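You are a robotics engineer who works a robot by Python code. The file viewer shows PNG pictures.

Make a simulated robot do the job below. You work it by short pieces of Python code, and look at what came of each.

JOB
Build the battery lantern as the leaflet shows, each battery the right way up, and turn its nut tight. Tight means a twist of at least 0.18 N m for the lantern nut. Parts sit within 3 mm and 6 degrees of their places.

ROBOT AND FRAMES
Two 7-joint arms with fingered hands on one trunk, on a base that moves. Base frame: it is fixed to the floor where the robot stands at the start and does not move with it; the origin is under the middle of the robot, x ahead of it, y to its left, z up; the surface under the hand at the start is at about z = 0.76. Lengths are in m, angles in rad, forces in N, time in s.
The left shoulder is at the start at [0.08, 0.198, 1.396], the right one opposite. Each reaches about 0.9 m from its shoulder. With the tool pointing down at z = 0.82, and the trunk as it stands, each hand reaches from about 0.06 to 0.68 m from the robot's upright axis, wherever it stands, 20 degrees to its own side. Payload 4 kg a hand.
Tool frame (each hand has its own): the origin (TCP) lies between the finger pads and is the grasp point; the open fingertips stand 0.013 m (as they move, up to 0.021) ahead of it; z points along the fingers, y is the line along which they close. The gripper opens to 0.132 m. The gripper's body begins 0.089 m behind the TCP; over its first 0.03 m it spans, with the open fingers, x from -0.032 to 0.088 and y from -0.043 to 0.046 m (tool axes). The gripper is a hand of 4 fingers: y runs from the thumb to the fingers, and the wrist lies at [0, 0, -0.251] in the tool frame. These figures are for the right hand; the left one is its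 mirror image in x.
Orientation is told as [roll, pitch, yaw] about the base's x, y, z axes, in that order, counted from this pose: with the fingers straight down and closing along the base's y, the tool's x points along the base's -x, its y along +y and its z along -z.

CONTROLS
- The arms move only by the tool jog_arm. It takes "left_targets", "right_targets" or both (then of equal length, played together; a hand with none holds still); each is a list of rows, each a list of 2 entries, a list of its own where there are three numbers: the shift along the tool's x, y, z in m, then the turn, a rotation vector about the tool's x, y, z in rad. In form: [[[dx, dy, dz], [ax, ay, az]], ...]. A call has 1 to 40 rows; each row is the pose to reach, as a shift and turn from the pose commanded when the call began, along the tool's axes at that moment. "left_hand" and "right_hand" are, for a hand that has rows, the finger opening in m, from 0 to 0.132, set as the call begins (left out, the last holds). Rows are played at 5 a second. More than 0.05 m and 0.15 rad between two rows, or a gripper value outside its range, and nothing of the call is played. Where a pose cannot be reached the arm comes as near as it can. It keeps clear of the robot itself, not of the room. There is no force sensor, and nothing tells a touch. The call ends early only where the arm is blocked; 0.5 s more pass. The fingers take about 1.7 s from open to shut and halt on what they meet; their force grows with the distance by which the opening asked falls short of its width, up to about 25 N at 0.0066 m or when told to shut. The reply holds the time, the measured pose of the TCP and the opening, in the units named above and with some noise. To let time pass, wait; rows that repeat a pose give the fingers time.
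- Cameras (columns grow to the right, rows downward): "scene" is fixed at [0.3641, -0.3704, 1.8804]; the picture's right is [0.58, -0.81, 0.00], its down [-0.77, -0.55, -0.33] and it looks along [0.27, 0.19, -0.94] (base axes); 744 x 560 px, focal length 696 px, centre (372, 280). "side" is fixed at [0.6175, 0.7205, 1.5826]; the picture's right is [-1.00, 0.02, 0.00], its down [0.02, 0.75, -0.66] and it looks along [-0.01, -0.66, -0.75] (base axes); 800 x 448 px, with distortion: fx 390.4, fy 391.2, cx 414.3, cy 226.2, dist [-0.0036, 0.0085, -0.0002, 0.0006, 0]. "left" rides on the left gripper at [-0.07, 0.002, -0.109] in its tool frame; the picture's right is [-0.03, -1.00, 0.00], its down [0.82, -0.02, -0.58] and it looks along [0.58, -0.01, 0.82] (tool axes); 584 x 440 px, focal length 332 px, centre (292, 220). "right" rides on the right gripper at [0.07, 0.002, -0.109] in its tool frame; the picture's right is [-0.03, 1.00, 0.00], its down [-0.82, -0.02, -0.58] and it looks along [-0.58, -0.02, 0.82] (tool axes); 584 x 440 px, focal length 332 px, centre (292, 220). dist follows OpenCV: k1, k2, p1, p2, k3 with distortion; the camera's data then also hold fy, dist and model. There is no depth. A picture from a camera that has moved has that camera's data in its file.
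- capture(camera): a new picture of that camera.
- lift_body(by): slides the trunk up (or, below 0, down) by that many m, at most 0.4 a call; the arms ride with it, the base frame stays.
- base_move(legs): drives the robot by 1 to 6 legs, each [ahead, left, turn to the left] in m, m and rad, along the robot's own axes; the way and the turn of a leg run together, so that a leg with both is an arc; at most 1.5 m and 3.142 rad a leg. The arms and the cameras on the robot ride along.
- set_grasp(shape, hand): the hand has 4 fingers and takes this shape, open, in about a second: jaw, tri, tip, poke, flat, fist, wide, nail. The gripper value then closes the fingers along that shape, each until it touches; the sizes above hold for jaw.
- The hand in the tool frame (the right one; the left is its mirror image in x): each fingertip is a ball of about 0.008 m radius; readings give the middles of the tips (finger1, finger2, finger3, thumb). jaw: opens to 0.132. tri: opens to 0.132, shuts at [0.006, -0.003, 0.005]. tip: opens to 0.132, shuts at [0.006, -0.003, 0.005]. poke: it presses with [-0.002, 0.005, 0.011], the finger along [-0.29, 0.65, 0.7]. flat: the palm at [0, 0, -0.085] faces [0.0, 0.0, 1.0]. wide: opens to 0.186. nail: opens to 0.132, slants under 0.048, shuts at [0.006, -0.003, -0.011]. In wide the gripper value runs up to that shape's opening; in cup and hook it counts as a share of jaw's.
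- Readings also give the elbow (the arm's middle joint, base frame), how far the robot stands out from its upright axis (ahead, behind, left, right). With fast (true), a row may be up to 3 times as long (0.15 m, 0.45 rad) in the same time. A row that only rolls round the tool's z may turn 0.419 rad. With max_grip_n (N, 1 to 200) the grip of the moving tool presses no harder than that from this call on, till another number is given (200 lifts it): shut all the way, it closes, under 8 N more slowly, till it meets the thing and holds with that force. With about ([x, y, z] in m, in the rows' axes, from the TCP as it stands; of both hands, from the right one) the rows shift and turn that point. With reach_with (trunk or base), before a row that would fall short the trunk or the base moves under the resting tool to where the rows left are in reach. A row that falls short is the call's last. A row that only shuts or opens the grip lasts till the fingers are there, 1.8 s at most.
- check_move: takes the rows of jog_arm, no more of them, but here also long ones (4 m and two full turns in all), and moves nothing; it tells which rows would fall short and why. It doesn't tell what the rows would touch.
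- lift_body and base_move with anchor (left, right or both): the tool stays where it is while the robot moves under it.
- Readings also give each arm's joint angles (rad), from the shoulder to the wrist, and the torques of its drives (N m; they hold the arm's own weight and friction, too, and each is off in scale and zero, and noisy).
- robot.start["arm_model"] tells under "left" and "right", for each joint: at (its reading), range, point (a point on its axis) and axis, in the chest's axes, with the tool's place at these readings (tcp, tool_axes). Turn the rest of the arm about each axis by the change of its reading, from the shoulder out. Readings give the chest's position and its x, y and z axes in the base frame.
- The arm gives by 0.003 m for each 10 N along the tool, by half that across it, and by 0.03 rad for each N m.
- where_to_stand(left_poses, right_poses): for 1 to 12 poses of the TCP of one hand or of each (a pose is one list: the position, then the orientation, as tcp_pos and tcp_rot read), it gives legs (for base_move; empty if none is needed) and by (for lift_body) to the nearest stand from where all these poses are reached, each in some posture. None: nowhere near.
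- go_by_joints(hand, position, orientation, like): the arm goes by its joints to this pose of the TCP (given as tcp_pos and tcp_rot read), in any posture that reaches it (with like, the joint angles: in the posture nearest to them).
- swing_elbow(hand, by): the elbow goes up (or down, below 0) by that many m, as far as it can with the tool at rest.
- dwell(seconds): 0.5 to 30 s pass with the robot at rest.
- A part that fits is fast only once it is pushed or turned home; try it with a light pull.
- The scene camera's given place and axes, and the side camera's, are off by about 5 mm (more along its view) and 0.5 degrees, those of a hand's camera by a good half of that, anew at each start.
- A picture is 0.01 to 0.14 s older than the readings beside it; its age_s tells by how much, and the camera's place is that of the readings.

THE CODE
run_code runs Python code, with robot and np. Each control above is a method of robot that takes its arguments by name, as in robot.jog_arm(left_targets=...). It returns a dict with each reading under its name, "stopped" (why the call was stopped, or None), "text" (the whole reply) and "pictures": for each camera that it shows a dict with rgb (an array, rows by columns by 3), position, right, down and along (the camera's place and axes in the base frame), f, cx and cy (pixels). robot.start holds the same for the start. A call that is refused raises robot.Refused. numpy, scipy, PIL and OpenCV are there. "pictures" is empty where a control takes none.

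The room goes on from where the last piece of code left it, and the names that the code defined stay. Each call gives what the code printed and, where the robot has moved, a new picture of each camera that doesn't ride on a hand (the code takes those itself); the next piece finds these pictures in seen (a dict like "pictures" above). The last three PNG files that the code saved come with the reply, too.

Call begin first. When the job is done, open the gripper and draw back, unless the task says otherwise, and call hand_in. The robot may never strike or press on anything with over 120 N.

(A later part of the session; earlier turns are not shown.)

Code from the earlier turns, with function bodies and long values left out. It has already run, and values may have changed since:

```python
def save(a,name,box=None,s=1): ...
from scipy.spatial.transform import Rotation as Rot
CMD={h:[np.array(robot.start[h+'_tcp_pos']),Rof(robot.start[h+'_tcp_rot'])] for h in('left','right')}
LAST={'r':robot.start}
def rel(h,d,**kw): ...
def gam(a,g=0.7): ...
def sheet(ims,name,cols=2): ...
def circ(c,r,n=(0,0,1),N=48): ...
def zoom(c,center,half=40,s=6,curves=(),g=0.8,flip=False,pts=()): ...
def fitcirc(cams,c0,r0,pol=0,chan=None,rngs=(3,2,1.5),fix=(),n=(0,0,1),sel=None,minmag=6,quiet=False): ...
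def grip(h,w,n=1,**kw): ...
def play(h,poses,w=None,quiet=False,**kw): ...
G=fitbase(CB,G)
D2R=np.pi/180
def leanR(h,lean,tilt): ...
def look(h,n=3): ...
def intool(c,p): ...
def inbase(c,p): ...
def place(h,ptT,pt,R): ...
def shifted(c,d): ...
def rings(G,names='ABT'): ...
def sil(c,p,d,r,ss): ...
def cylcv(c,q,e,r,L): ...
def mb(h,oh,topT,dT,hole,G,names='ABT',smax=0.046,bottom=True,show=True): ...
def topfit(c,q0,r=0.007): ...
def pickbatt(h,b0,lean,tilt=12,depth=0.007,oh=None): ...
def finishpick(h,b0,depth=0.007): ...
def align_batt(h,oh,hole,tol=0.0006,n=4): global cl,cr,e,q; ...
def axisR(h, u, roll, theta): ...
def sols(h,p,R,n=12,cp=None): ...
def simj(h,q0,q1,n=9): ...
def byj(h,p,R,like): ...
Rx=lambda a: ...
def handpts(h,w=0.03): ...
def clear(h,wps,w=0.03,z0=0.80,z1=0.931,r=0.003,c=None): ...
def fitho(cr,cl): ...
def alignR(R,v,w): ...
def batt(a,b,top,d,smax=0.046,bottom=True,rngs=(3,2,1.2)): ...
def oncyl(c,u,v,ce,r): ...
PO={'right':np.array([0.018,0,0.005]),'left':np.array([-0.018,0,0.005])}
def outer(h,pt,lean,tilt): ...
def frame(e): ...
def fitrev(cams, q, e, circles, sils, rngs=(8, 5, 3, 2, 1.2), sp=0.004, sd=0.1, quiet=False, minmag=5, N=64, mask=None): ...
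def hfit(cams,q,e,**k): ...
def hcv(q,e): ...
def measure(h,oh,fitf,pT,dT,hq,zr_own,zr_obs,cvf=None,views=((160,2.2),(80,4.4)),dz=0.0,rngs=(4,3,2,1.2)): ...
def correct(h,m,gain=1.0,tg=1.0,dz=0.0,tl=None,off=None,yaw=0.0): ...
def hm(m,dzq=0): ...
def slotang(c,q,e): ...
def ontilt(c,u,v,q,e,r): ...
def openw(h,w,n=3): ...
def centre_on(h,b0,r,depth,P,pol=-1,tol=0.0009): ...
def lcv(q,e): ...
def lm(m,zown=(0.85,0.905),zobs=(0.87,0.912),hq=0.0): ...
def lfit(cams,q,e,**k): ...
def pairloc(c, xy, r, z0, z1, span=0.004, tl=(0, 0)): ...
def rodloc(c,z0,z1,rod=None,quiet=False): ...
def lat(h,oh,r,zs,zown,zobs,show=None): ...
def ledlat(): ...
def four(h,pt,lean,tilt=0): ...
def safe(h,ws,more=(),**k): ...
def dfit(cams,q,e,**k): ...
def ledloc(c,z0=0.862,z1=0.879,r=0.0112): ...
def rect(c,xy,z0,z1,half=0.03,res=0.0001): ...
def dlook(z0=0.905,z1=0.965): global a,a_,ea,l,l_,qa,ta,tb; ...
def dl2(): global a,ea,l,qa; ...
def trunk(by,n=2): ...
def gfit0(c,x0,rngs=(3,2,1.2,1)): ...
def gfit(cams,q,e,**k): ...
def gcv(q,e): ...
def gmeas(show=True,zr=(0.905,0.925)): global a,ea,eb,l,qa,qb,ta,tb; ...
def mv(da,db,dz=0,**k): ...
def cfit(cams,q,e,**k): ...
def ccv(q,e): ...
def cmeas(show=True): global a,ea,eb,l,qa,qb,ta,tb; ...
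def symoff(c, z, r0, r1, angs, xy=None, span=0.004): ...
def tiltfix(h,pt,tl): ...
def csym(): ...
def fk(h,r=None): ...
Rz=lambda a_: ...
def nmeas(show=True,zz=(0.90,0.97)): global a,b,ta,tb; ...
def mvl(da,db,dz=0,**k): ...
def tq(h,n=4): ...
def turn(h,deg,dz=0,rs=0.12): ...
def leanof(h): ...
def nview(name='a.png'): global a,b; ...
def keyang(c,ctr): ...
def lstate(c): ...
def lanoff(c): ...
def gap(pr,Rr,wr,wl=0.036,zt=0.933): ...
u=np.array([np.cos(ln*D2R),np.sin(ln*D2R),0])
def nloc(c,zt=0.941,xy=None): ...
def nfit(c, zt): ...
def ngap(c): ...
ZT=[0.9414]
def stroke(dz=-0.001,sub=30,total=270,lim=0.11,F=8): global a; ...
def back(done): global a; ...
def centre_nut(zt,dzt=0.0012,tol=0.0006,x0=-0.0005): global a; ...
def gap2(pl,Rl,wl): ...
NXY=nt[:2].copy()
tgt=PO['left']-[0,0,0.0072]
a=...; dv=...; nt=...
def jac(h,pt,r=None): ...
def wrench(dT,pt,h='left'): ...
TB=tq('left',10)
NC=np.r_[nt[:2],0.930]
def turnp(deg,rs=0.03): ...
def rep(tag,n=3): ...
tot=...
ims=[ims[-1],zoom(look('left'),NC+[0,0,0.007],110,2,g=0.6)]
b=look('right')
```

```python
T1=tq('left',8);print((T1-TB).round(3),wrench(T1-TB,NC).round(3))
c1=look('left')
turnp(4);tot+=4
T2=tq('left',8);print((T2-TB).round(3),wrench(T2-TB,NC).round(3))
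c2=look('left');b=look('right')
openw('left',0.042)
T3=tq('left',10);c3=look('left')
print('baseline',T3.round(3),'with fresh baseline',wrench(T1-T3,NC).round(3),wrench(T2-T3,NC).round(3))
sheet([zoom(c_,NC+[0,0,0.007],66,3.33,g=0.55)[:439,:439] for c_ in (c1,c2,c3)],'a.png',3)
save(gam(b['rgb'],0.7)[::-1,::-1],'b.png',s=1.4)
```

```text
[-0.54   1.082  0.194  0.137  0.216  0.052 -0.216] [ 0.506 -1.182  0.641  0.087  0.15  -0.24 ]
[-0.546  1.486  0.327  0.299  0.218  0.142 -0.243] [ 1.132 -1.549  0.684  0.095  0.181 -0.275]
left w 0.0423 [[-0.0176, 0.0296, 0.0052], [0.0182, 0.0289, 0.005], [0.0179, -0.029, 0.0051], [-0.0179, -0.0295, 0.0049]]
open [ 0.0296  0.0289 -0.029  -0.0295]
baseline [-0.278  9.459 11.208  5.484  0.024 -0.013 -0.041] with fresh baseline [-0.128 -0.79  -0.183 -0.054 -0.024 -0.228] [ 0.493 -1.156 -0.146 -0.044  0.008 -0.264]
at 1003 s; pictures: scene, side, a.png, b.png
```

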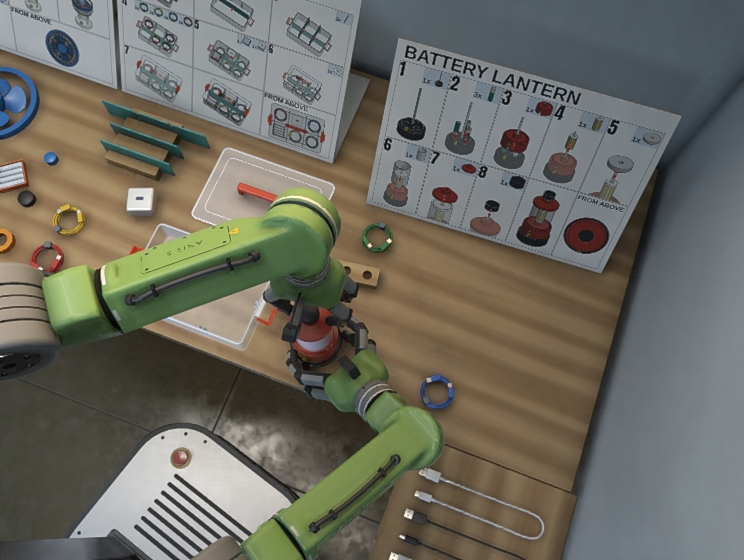

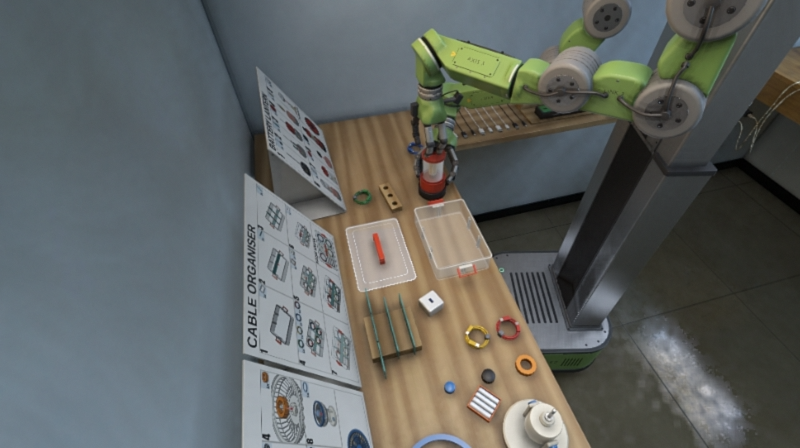

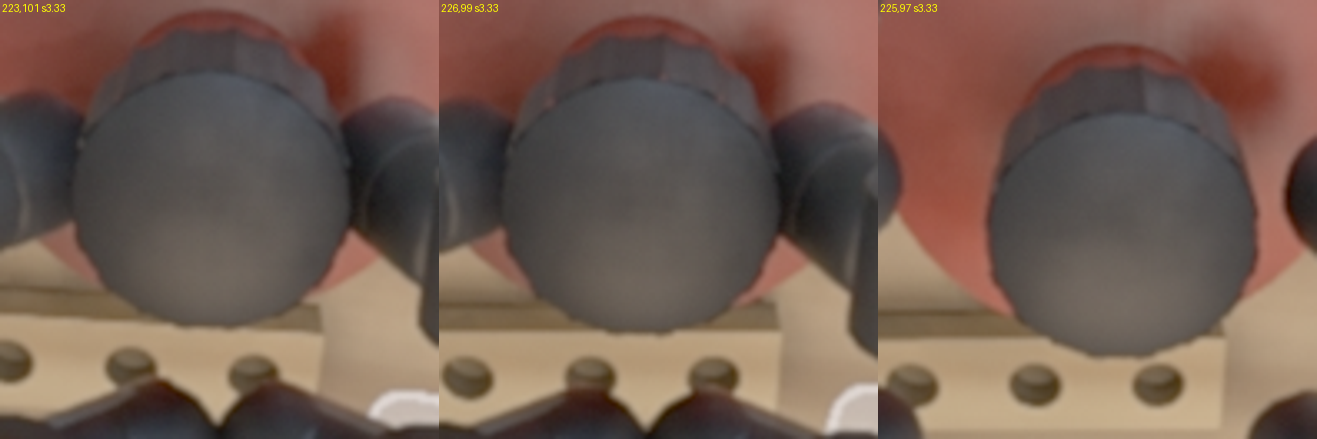

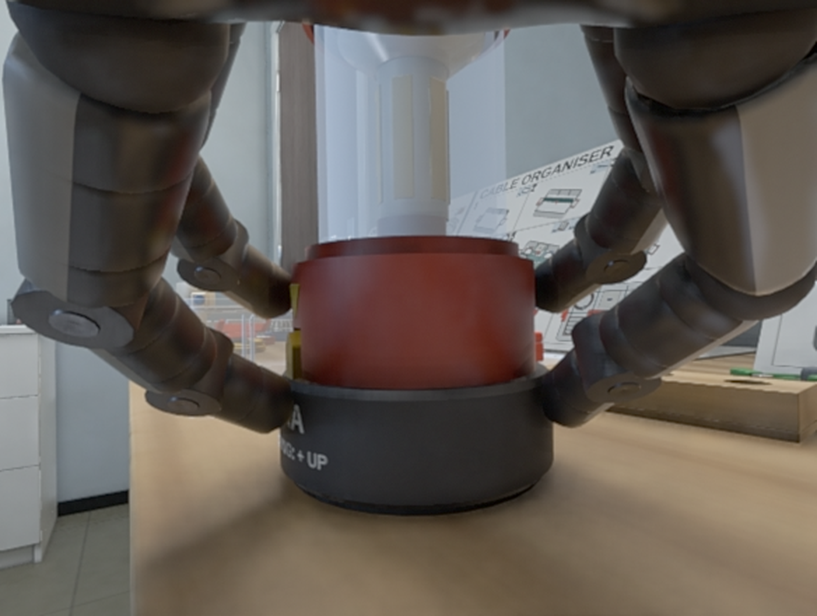

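```python
print(np.array(LAST['r']['right_fingertips']).round(4).tolist(),LAST['r']['right_joint torques'])
turnp(-35,rs=0.06)
for i in range(4):
    a=look('left');nt=fitcirc([a],inbase(a,tgt),0.0143,0,fix=(2,3),rngs=(7,4,2,1.2),quiet=True,minmag=4);g=intool(a,nt[:3]);dv=a['tcp'][1]@(g-tgt);dv[2]=ZT[0]-nt[2];print(g,nt)
    if np.linalg.norm(dv[:2])<0.0006 and abs(dv[2])<0.0008 or i==3: break
    rel('left',dv*0.65,quiet=True,step=0.002)
NC=np.r_[nt[:2],0.930];TB=tq('left',8);print(TB.round(3))
save(zoom(a,nt[:3],110,3,[circ(nt[:3],.0143)],g=0.6),'a.png')
```

```text
[[0.0183, 0.0398, 0.0054], [-0.0183, 0.0441, 0.0059], [-0.0188, -0.0451, 0.0058], [0.0187, -0.0416, 0.0072]] [0.9, 5.1, 7.13, 8.5, 1.57, 0.4, -0.09]
[-0.0184 -0.0006 -0.0022] [ 0.5482 -0.1464  0.9382  0.0143]
[-0.0185 -0.0001 -0.0022] [ 0.5476 -0.1457  0.9365  0.0143]
[-0.0189  0.0005 -0.0022] [ 0.5491 -0.1478  0.937   0.0143]
[-0.0171 -0.0003 -0.0022] [ 0.5475 -0.1466  0.9373  0.0143]
[-0.275  9.006 11.216  5.431  0.032  0.01  -0.039]
at 1014 s; pictures: scene, side, a.png
```

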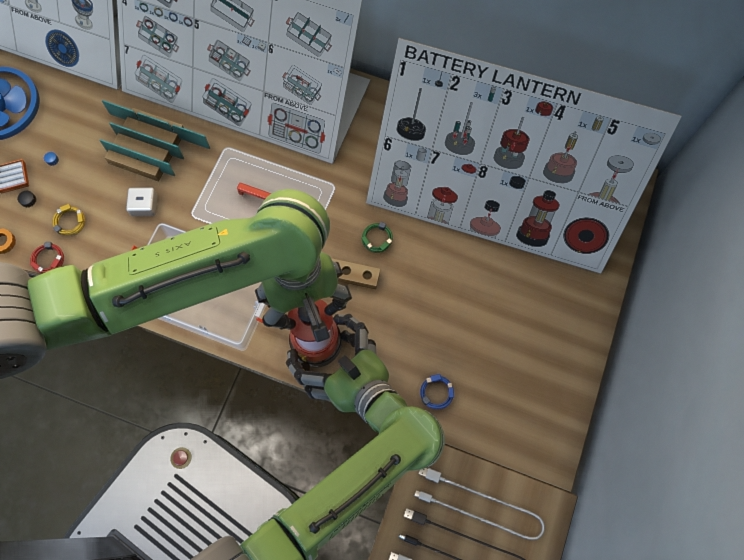

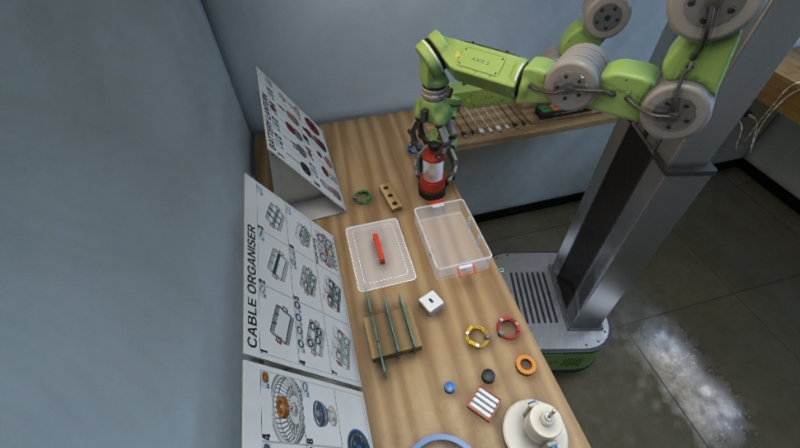

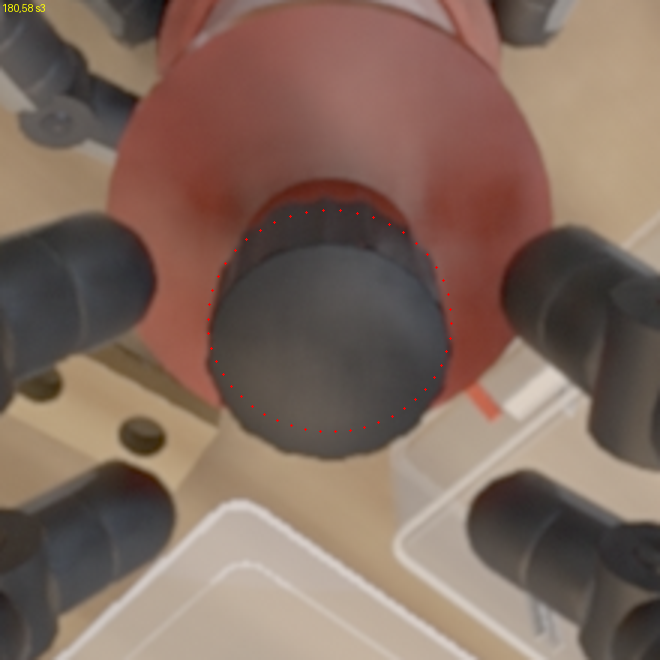

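```python
rel('left',[0,0,0.035],step=0.006,quiet=True)
b1=look('right');a1=look('left')
grip('right',0.078,2,max_grip_n=10);openw('right',0.1)
b=look('right');a=look('left')
print(lanoff(b1),lanoff(b))
qh,eh=hfit([b],np.r_[0.549,-0.144,0.790],[0,0,1],rngs=(8,5,3,2,1.2),sd=0.01);print(intool(b,qh))
sheet([gam(b1['rgb'],0.7)[::-1,::-1],gam(b['rgb'],0.7)[::-1,::-1],gam(a1['rgb'],0.7),gam(a['rgb'],0.7)],'a.png')
```

```text
right w 0.0786 [[0.018, 0.0466, 0.0058], [-0.018, 0.0472, 0.0062], [-0.0176, -0.0464, 0.0046], [0.0184, -0.0466, 0.0057]]
right w 0.0998 [[0.0179, 0.0574, 0.0058], [-0.0181, 0.0576, 0.0048], [-0.0183, -0.0581, 0.0057], [0.019, -0.058, 0.0046]]
open [ 0.0574  0.0576 -0.0581 -0.058 ]
(array([-0.0084,  0.0017,  0.0079]), np.float64(0.03844671881230518)) (array([-0.0081,  0.0022,  0.0066]), np.float64(0.03846411294422039))
rev [ 549.43 -143.    790.17] [0.001 0.001 1.   ] n 125 med 0.28
[ 0.0007 -0.0005  0.0218]
at 1020 s; pictures: scene, side, a.png
```

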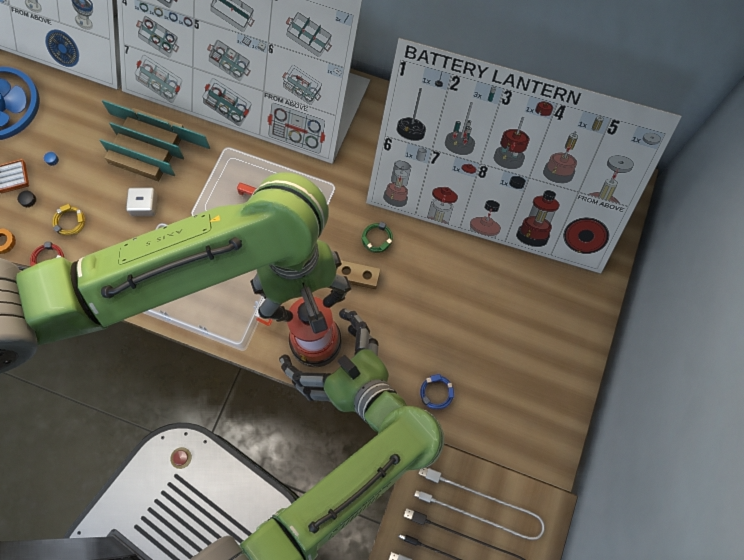

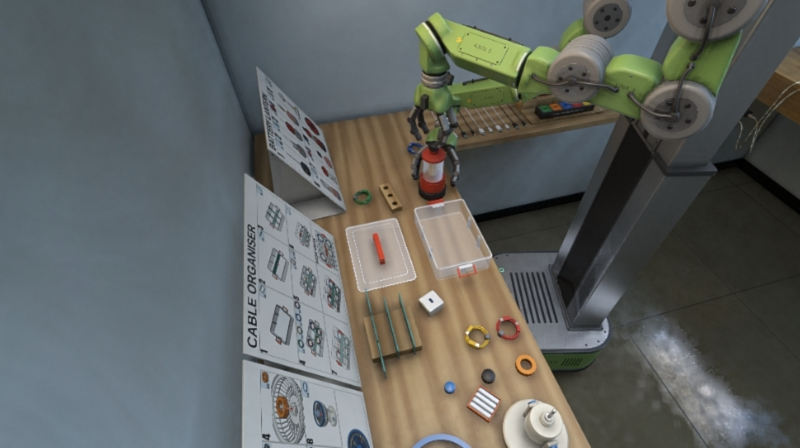

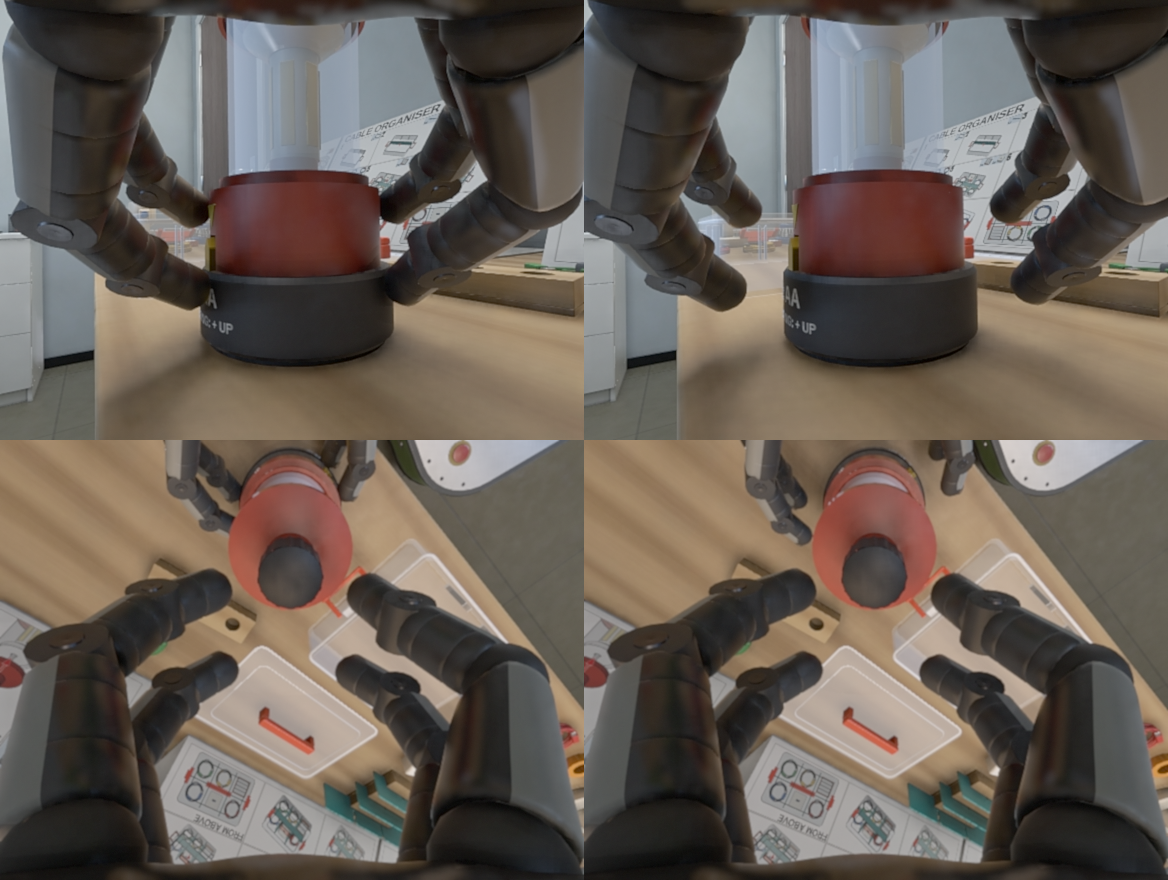

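```python
ROD=qh[:2].copy();G['c']=np.r_[ROD,G['c'][2:]] if len(G['c'])>2 else ROD.copy()
mid=inbase(b,[0,0,0.005]);dv=np.r_[ROD-mid[:2],0];print(dv)
wp=(CMD['right'][0]+dv,CMD['right'][1]);print(clear('right',[wp],w=0.1,z0=0.896,z1=0.905,r=0.033),clear('right',[wp],w=0.1,z0=0.82,z1=0.9,r=0.029))
safe('right',[wp],step=0.004,quiet=True)
for i in range(3):
    b=look('right');g,rr=lanoff(b);print(g,rr)
    if abs(g[1])<0.0007 or i==2: break
    rel('right',CMD['right'][1][:,1]*g[1]*0.7,quiet=True)
grip('right',0.086,2,max_grip_n=18);grip('right',0.052,4)
b=look('right');a=look('left');print(LAST['r']['right_joint torques'])
cp,nt=nloc(a,0.9372);nt=fitcirc([a],nt[:3],0.0143,0,fix=(2,3),rngs=(2,1.2),minmag=4);print(cp,intool(a,nt[:3]))
sheet([gam(b['rgb'],0.7)[::-1,::-1][:,72:512],zoom(a,nt[:3]-[0,0,0.02],73,440/146,[circ(nt[:3],.0143),circ(cp[:3],.0326)],g=0.6)[:440,:440]],'a.png')
```

```text
[0.004  0.0127 0.    ]
[27] [19]
[-0.0057 -0.0009  0.0027] 0.03825336084496079
[-0.005   0.0007  0.0019] 0.03808122477028107
[-0.0053  0.0002  0.0024] 0.03811875294979385
right w 0.0839 [[0.0175, 0.0499, 0.0066], [-0.018, 0.0517, 0.0058], [-0.0184, -0.0495, 0.0053], [0.0194, -0.0503, 0.0041]]
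right w 0.071 [[0.0179, 0.0445, 0.0049], [-0.0184, 0.0422, 0.0053], [-0.0182, -0.0419, 0.005], [0.0196, -0.0453, 0.0044]]
[1.71, 4.95, 6.78, 8.65, 1.14, 0.36, 0.0]
circle [ 549.56 -141.15  937.2    14.3 ] n 34 med 0.34
[ 0.5487 -0.1426  0.904   0.0326] [-0.0137 -0.0002  0.0339]
at 1027 s; pictures: scene, side, a.png
```

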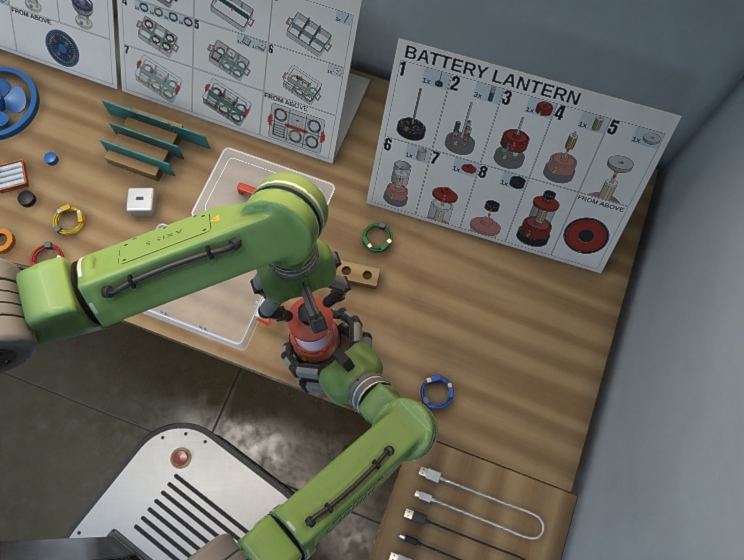

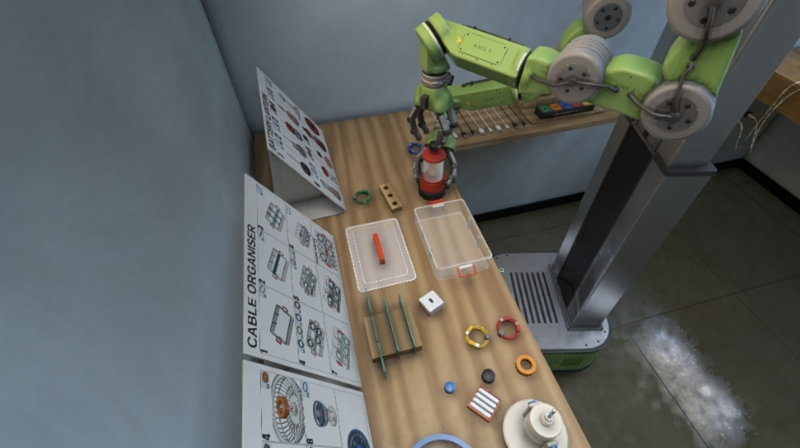

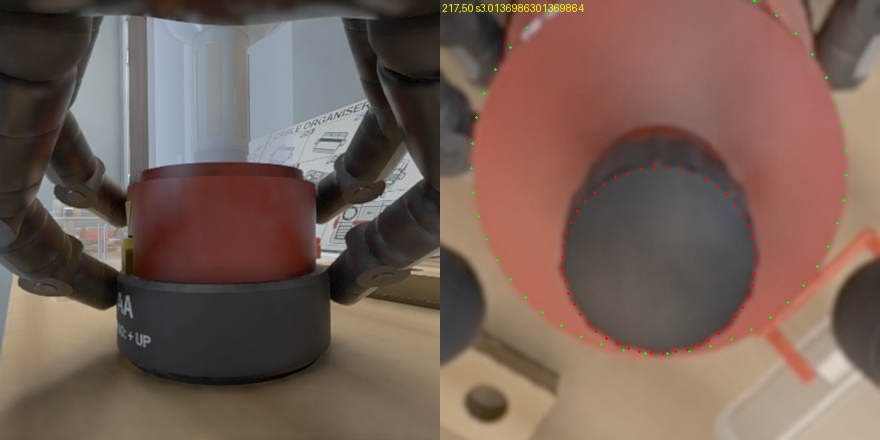

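```python
ZT[0]=0.9372;NXY=nt[:2].copy()
dv=a['tcp'][1]@(intool(a,nt[:3])-tgt);print(dv)
wp=(CMD['left'][0]+dv,CMD['left'][1]);print('gap',gap2(*wp,0.042),[gap2(*outer('left',np.r_[NXY,0.93],l_,0),0.03) for l_ in (220,205,190)])
safe('left',[(CMD['left'][0]+[dv[0],dv[1],0],CMD['left'][1]),wp],step=0.005,quiet=True)
for i in range(4):
    a=look('left');nt=fitcirc([a],np.r_[NXY,ZT[0]],0.0143,0,fix=(2,3),rngs=(4,2,1.2),quiet=True,minmag=4);g=intool(a,nt[:3]);dv=a['tcp'][1]@(g-tgt);print(g)
    if np.linalg.norm(dv[:2])<0.0006 and abs(dv[2])<0.0008 or i==3: break
    rel('left',dv*0.65,quiet=True,step=0.002)
NC=np.r_[nt[:2],0.930];TB=tq('left',8);print(TB.round(3))
save(zoom(a,nt[:3],110,3,[circ(nt[:3],.0143)],g=0.6),'a.png')
```

```text
[ 0.0023  0.0037 -0.0361]
gap 45 [40, 33, 28]
[-0.018   0.0001 -0.0026]
[-0.281  9.036 11.202  5.439  0.036  0.006 -0.04 ]
at 1034 s; pictures: scene, side, a.png
```

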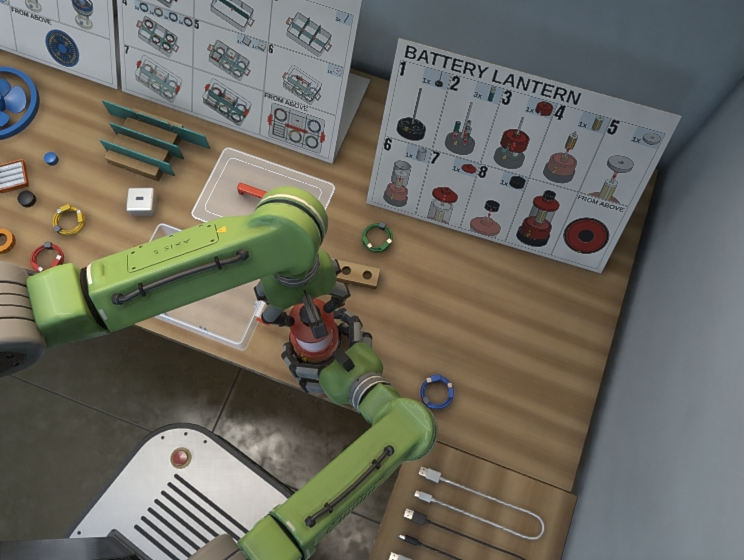

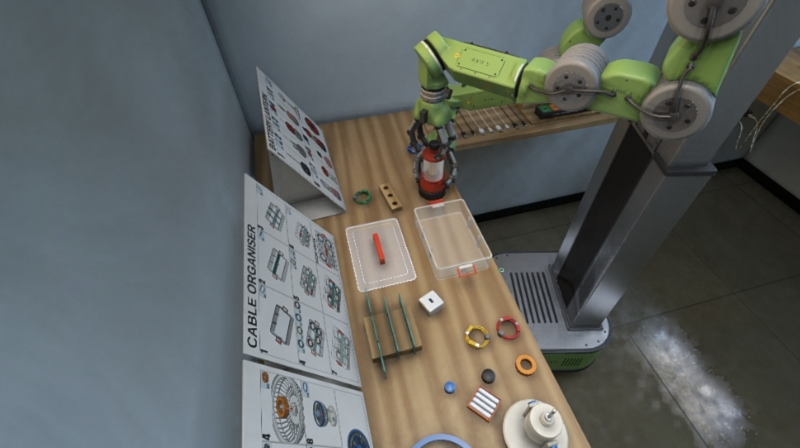

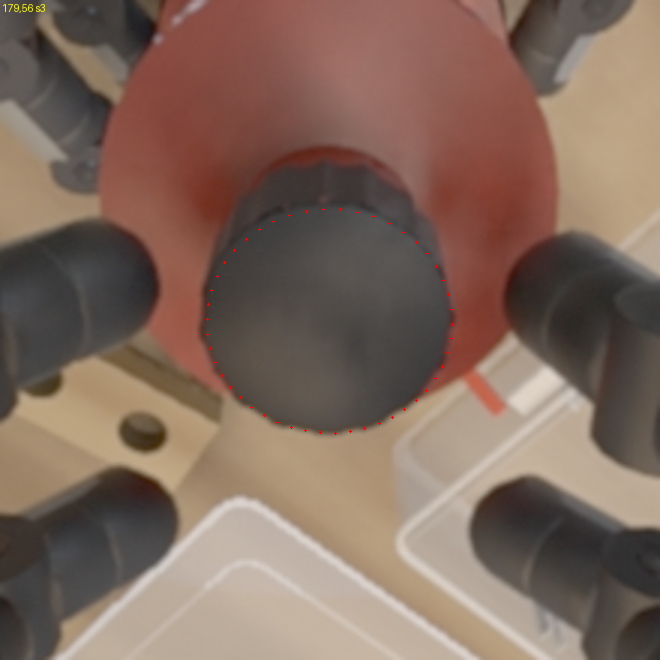

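```python
grip('left',0.032,1,max_grip_n=22);grip('left',0.008,3)
W=rep('0');tot=0;c0=look('left');b0=look('right')
while tot<36:
    turnp(3);tot+=3;W=rep(tot,4)
    if -W[5]>0.315 or np.linalg.norm(W[:3])>20: break
T2=tq('left',6);print('held',wrench(T2-TB,NC).round(3))
c1=look('left');b1=look('right')
sheet([zoom(c0,np.array([289,160]),73,440/146,g=0.55)[:440,:440],zoom(c1,np.array([289,160]),73,440/146,g=0.55)[:440,:440],gam(b0['rgb'],0.7)[::-1,::-1][:,72:512],gam(b1['rgb'],0.7)[::-1,::-1][:,72:512]],'a.png')
```

```text
left w 0.0302 [[-0.0177, 0.0214, 0.0054], [0.0178, 0.0195, 0.0045], [0.0175, -0.019, 0.004], [-0.018, -0.0217, 0.0045]]
left w 0.0116 [[-0.0181, 0.0227, 0.0074], [0.0182, 0.0095, 0.0039], [0.0187, -0.008, 0.0045], [-0.0198, -0.0194, 0.0065]]
0 dT [ 0.14  0.28  0.41  0.37 -0.15  0.04 -0.11] F [0.9 0.1 0.1] M [-0.029 -0.051 -0.123] [[-0.018, 0.0214], [-0.0182, -0.0178]]
3 dT [ 0.23  0.65  0.36  0.43 -0.11  0.11 -0.24] F [ 1.9 -0.1 -0.2] M [-0.112  0.07  -0.267] [[-0.018, 0.0214], [-0.0182, -0.0178]]
6 dT [ 0.33  0.93  0.63  0.58 -0.2  -0.   -0.31] F [2.  0.3 0.5] M [-0.098  0.073 -0.328] [[-0.018, 0.0214], [-0.0194, -0.0178]]
held [ 1.977 -0.059  0.127 -0.077  0.03  -0.274]
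at 1049 s; pictures: scene, side, a.png
```

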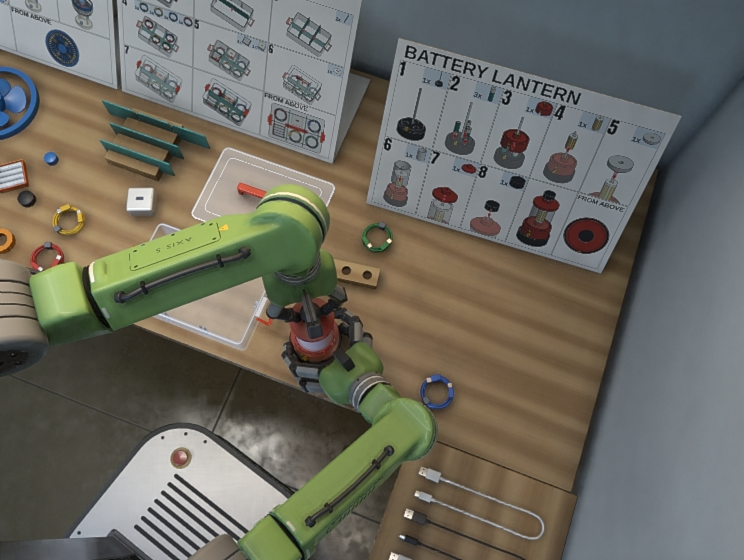

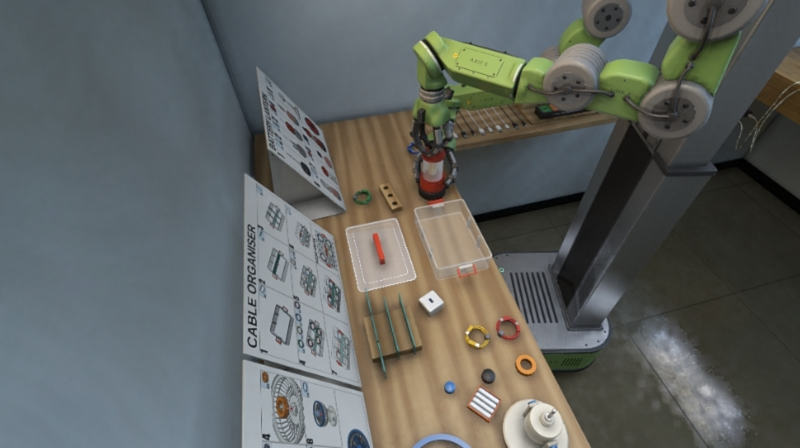

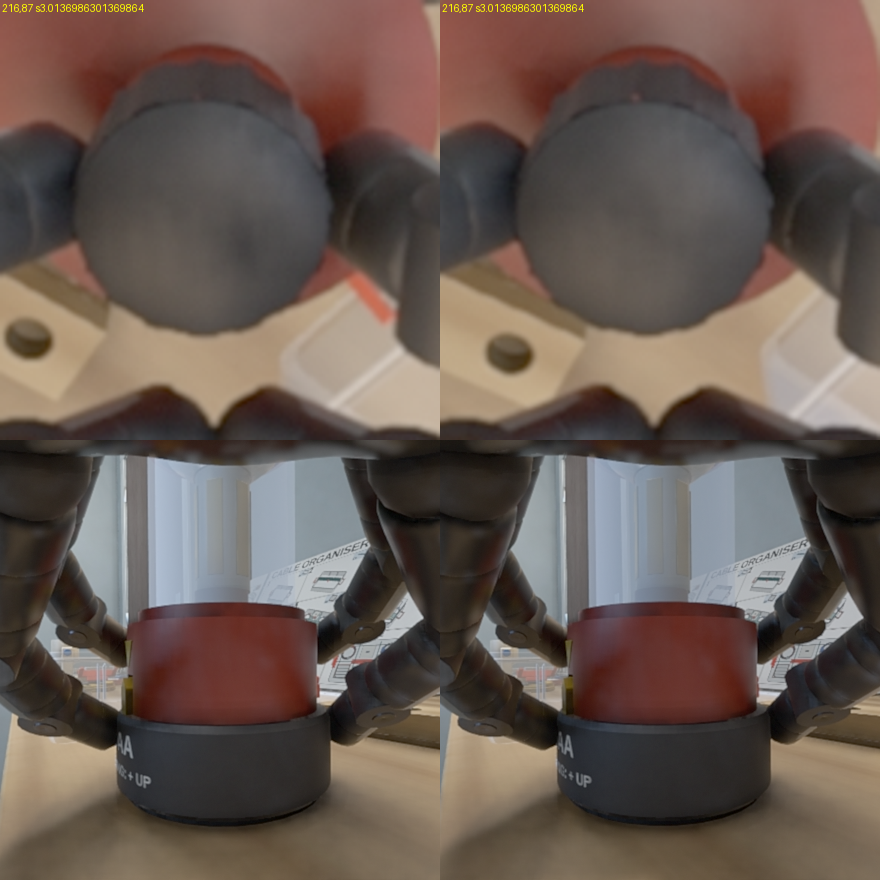

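```python
openw('left',0.045)
T3=tq('left',6);print('held, fresh baseline',wrench(T2-T3,NC).round(3))
rel('left',[0,0,0.04],step=0.008,quiet=True)
grip('right',0.082,2,max_grip_n=10);openw('right',0.108)
p,R=CMD['right']
ws=[(p+u*0.09+[0,0,0.004],R),(p+u*0.125+[0,0,0.04],R)]
print(clear('right',ws,w=0.108,z0=0.76,z1=0.79,r=0.042))
safe('right',ws,step=0.008,rstep=0.04)
wl=(CMD['left'][0]+[0,0.09,0.01],leanR('left',180,0))
safe('left',[wl],step=0.012,rstep=0.06)
b=look('right');save(gam(b['rgb'],0.7)[::-1,::-1],'a.png',s=1.6)
```

```text
left w 0.0444 [[-0.018, 0.0298, 0.0047], [0.018, 0.0295, 0.0052], [0.0173, -0.0301, 0.0059], [-0.0171, -0.0302, 0.006]]
open [ 0.0298  0.0295 -0.0301 -0.0302]
held, fresh baseline [ 1.945 -0.03   0.074 -0.083  0.022 -0.276]
right w 0.082 [[0.0178, 0.0478, 0.0054], [-0.018, 0.0495, 0.0067], [-0.0181, -0.0489, 0.0062], [0.0183, -0.0497, 0.0054]]
right w 0.105 [[0.0179, 0.062, 0.005], [-0.0176, 0.0618, 0.005], [-0.0184, -0.0613, 0.0043], [0.0177, -0.0615, 0.005]]
open [ 0.062   0.0618 -0.0613 -0.0615]
[13, 64]
right t 1061.8 pos [ 0.5169 -0.2686  0.8427] rot [-0.005 -0.962  1.307] w 0.1051 err mm [ 3.6 -1.   0.1] rerr [ 0.001 -0.003 -0.006] stop None
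left t 1065.3 pos [ 0.5617 -0.0393  0.9851] rot [-0.001 -0.003  3.14 ] w 0.0444 err mm [0.2 0.8 0.9] rerr [ 0.001  0.003 -0.002] stop None
at 1066 s; pictures: scene, side, a.png
```

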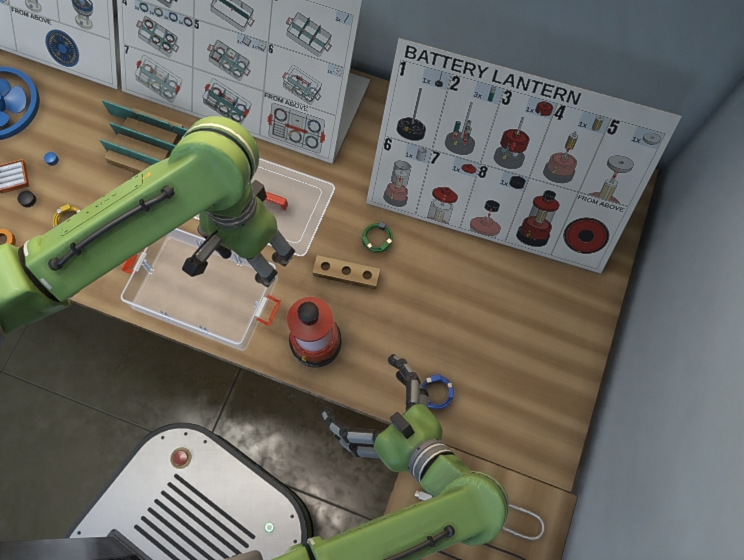

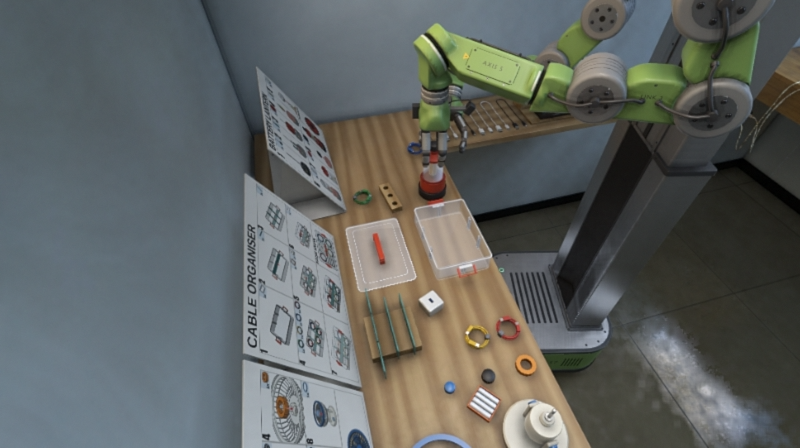

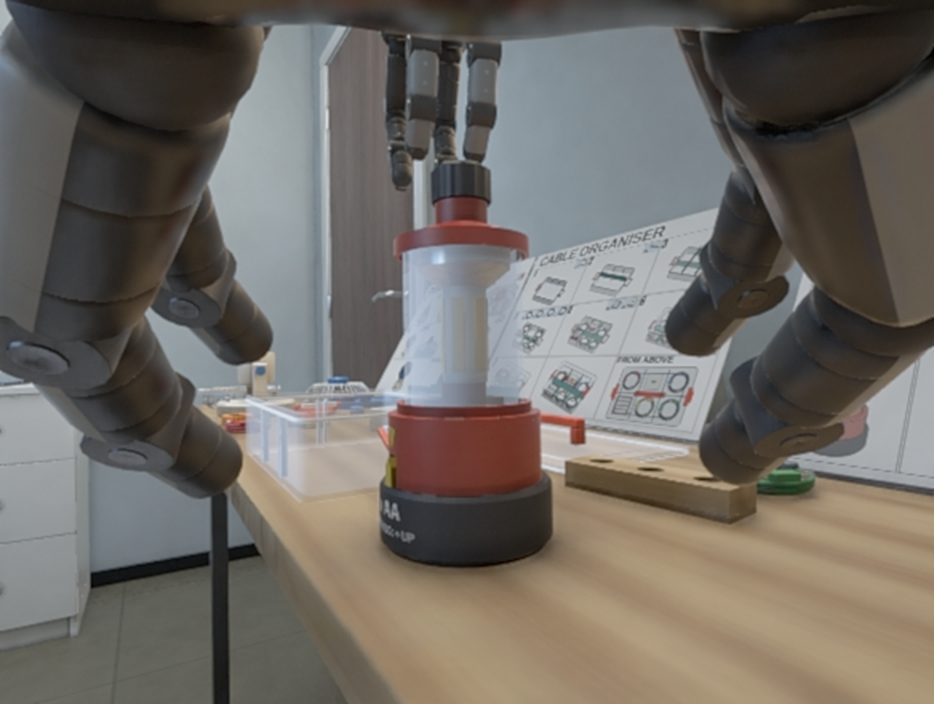

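```python
p,R=CMD['right'];safe('right',[(p+[0,0,0.075],R)],step=0.01,quiet=True)
wl=(CMD['left'][0]+[0,0.10,0.0],leanR('left',160,0));safe('left',[wl],step=0.012,rstep=0.05,w=0.11,quiet=True)
b=look('right');print(b['position'])
im,s,zs=rect(b,ROD,0.752,0.952,half=0.06,res=0.00025);i1=gam(np.clip(im,0,255),0.7)[:800,:480]
im,s,zs=rect(b,ROD,0.875,0.955,half=0.04,res=0.0001);i2=gam(np.clip(im,0,255),0.6)[:800,:800]
save(np.hstack([i1,i2]),'a.png')
p,R=CMD['right'];safe('right',[(p+u*0.03+[0,0,0.06],leanR('right',250,35))],step=0.01,rstep=0.03)
now=robot.capture(camera='scene')['pictures']['scene']['rgb'];st=robot.start['pictures']['scene']['rgb']
save(np.hstack([st,now]),'b.png')
now2=robot.capture(camera='side')['pictures']['side']['rgb'];st2=robot.start['pictures']['side']['rgb']
save(np.vstack([st2,now2]),'c.png')
print(keyang(b,ROD))
```

```text
[ 0.4798 -0.3921  0.9226]
right t 1073.6 pos [ 0.5077 -0.2962  0.9784] rot [-0.007 -0.613  1.224] w 0.1051 err mm [2.1 0.4 0.8] rerr [ 0.    -0.006 -0.002] stop None
(198.1, 32.7)
at 1074 s; pictures: scene, side, a.png, b.png, c.png
```

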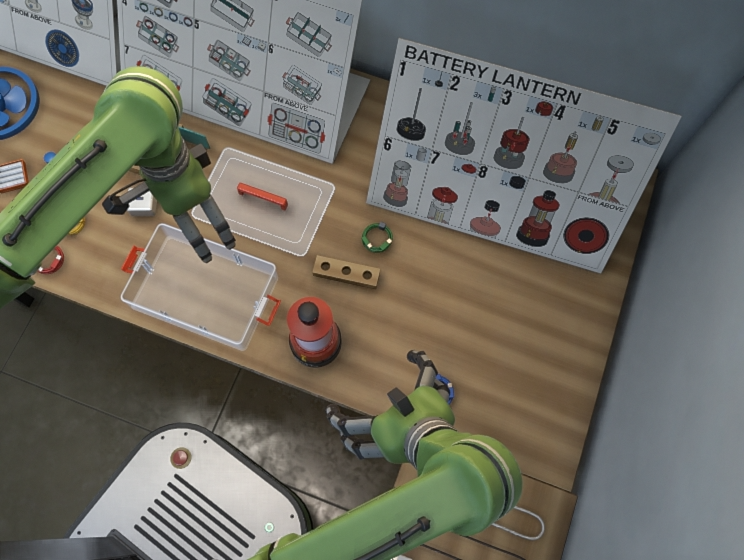

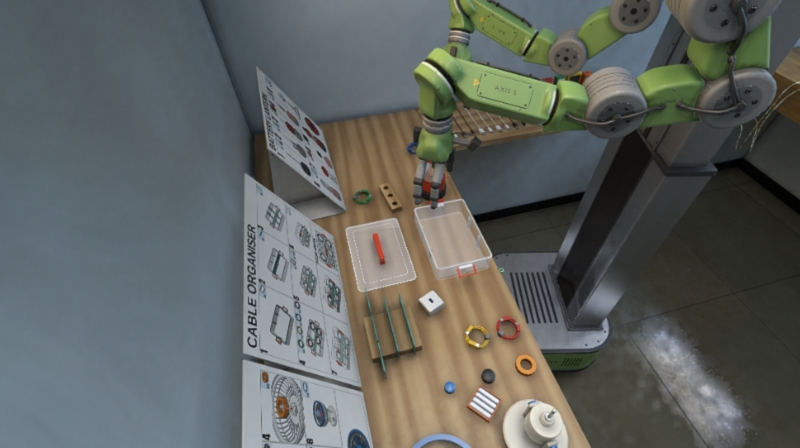

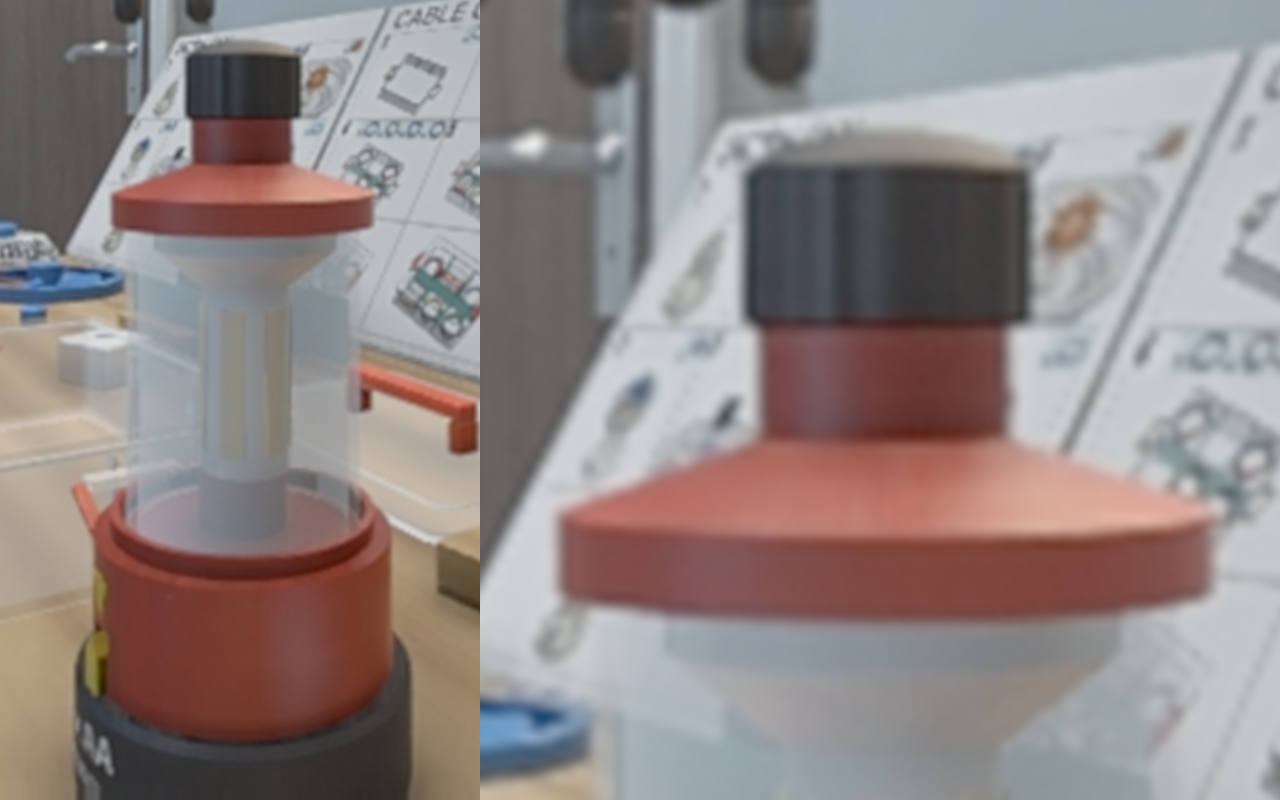

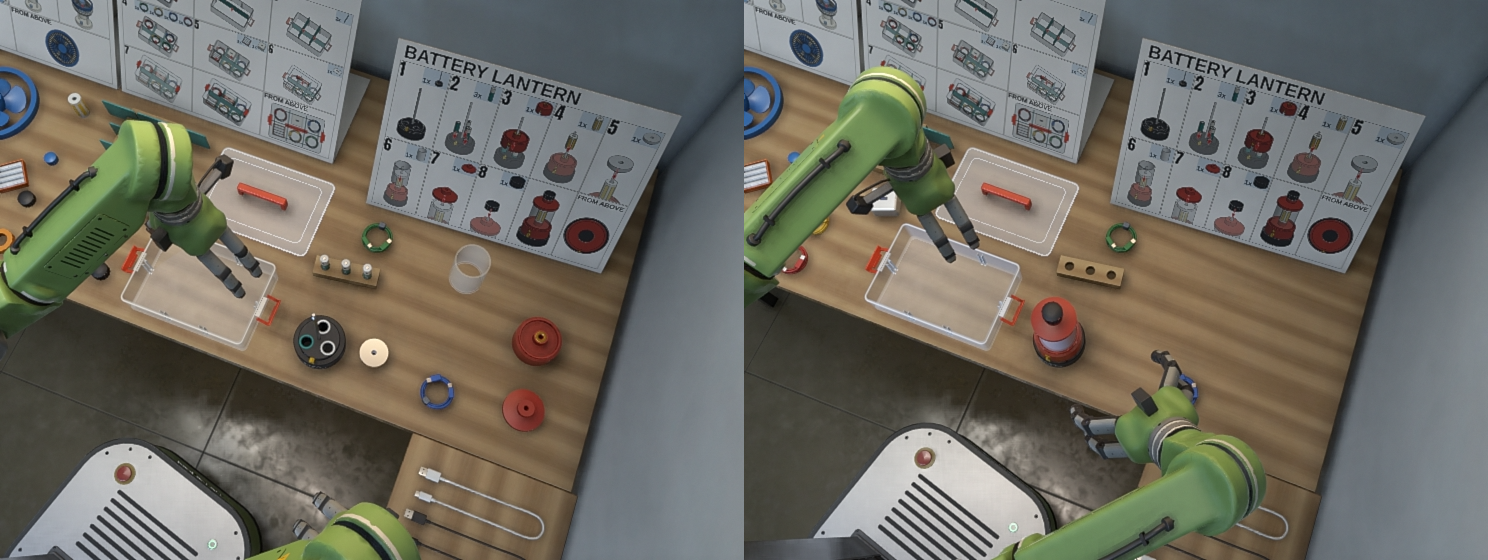

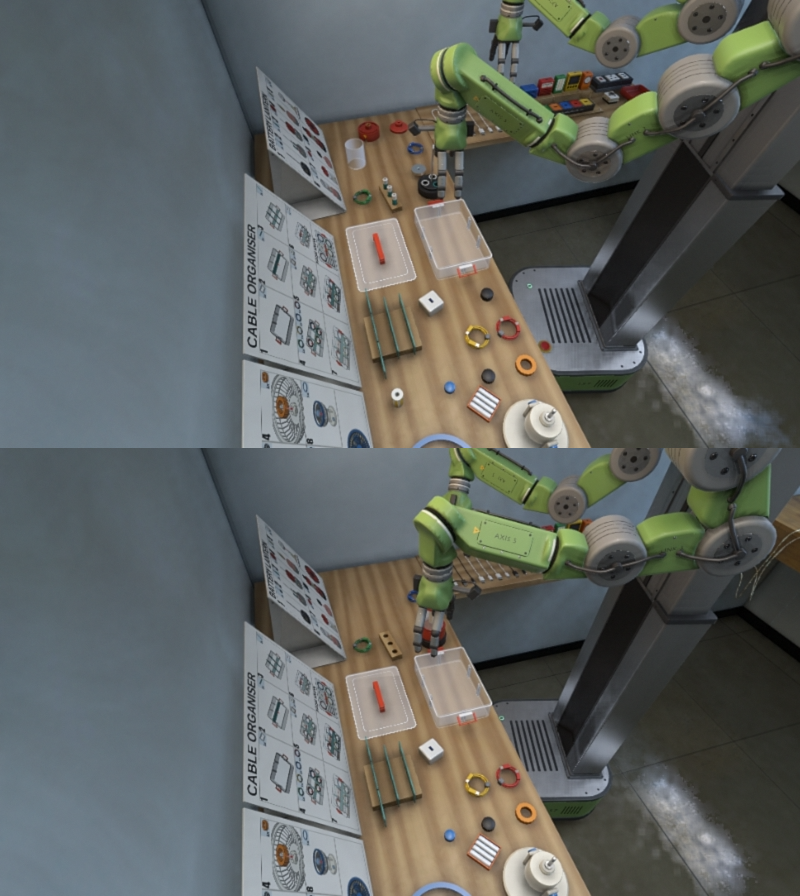

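Request:
hand_in()

```text
Handed in.
```

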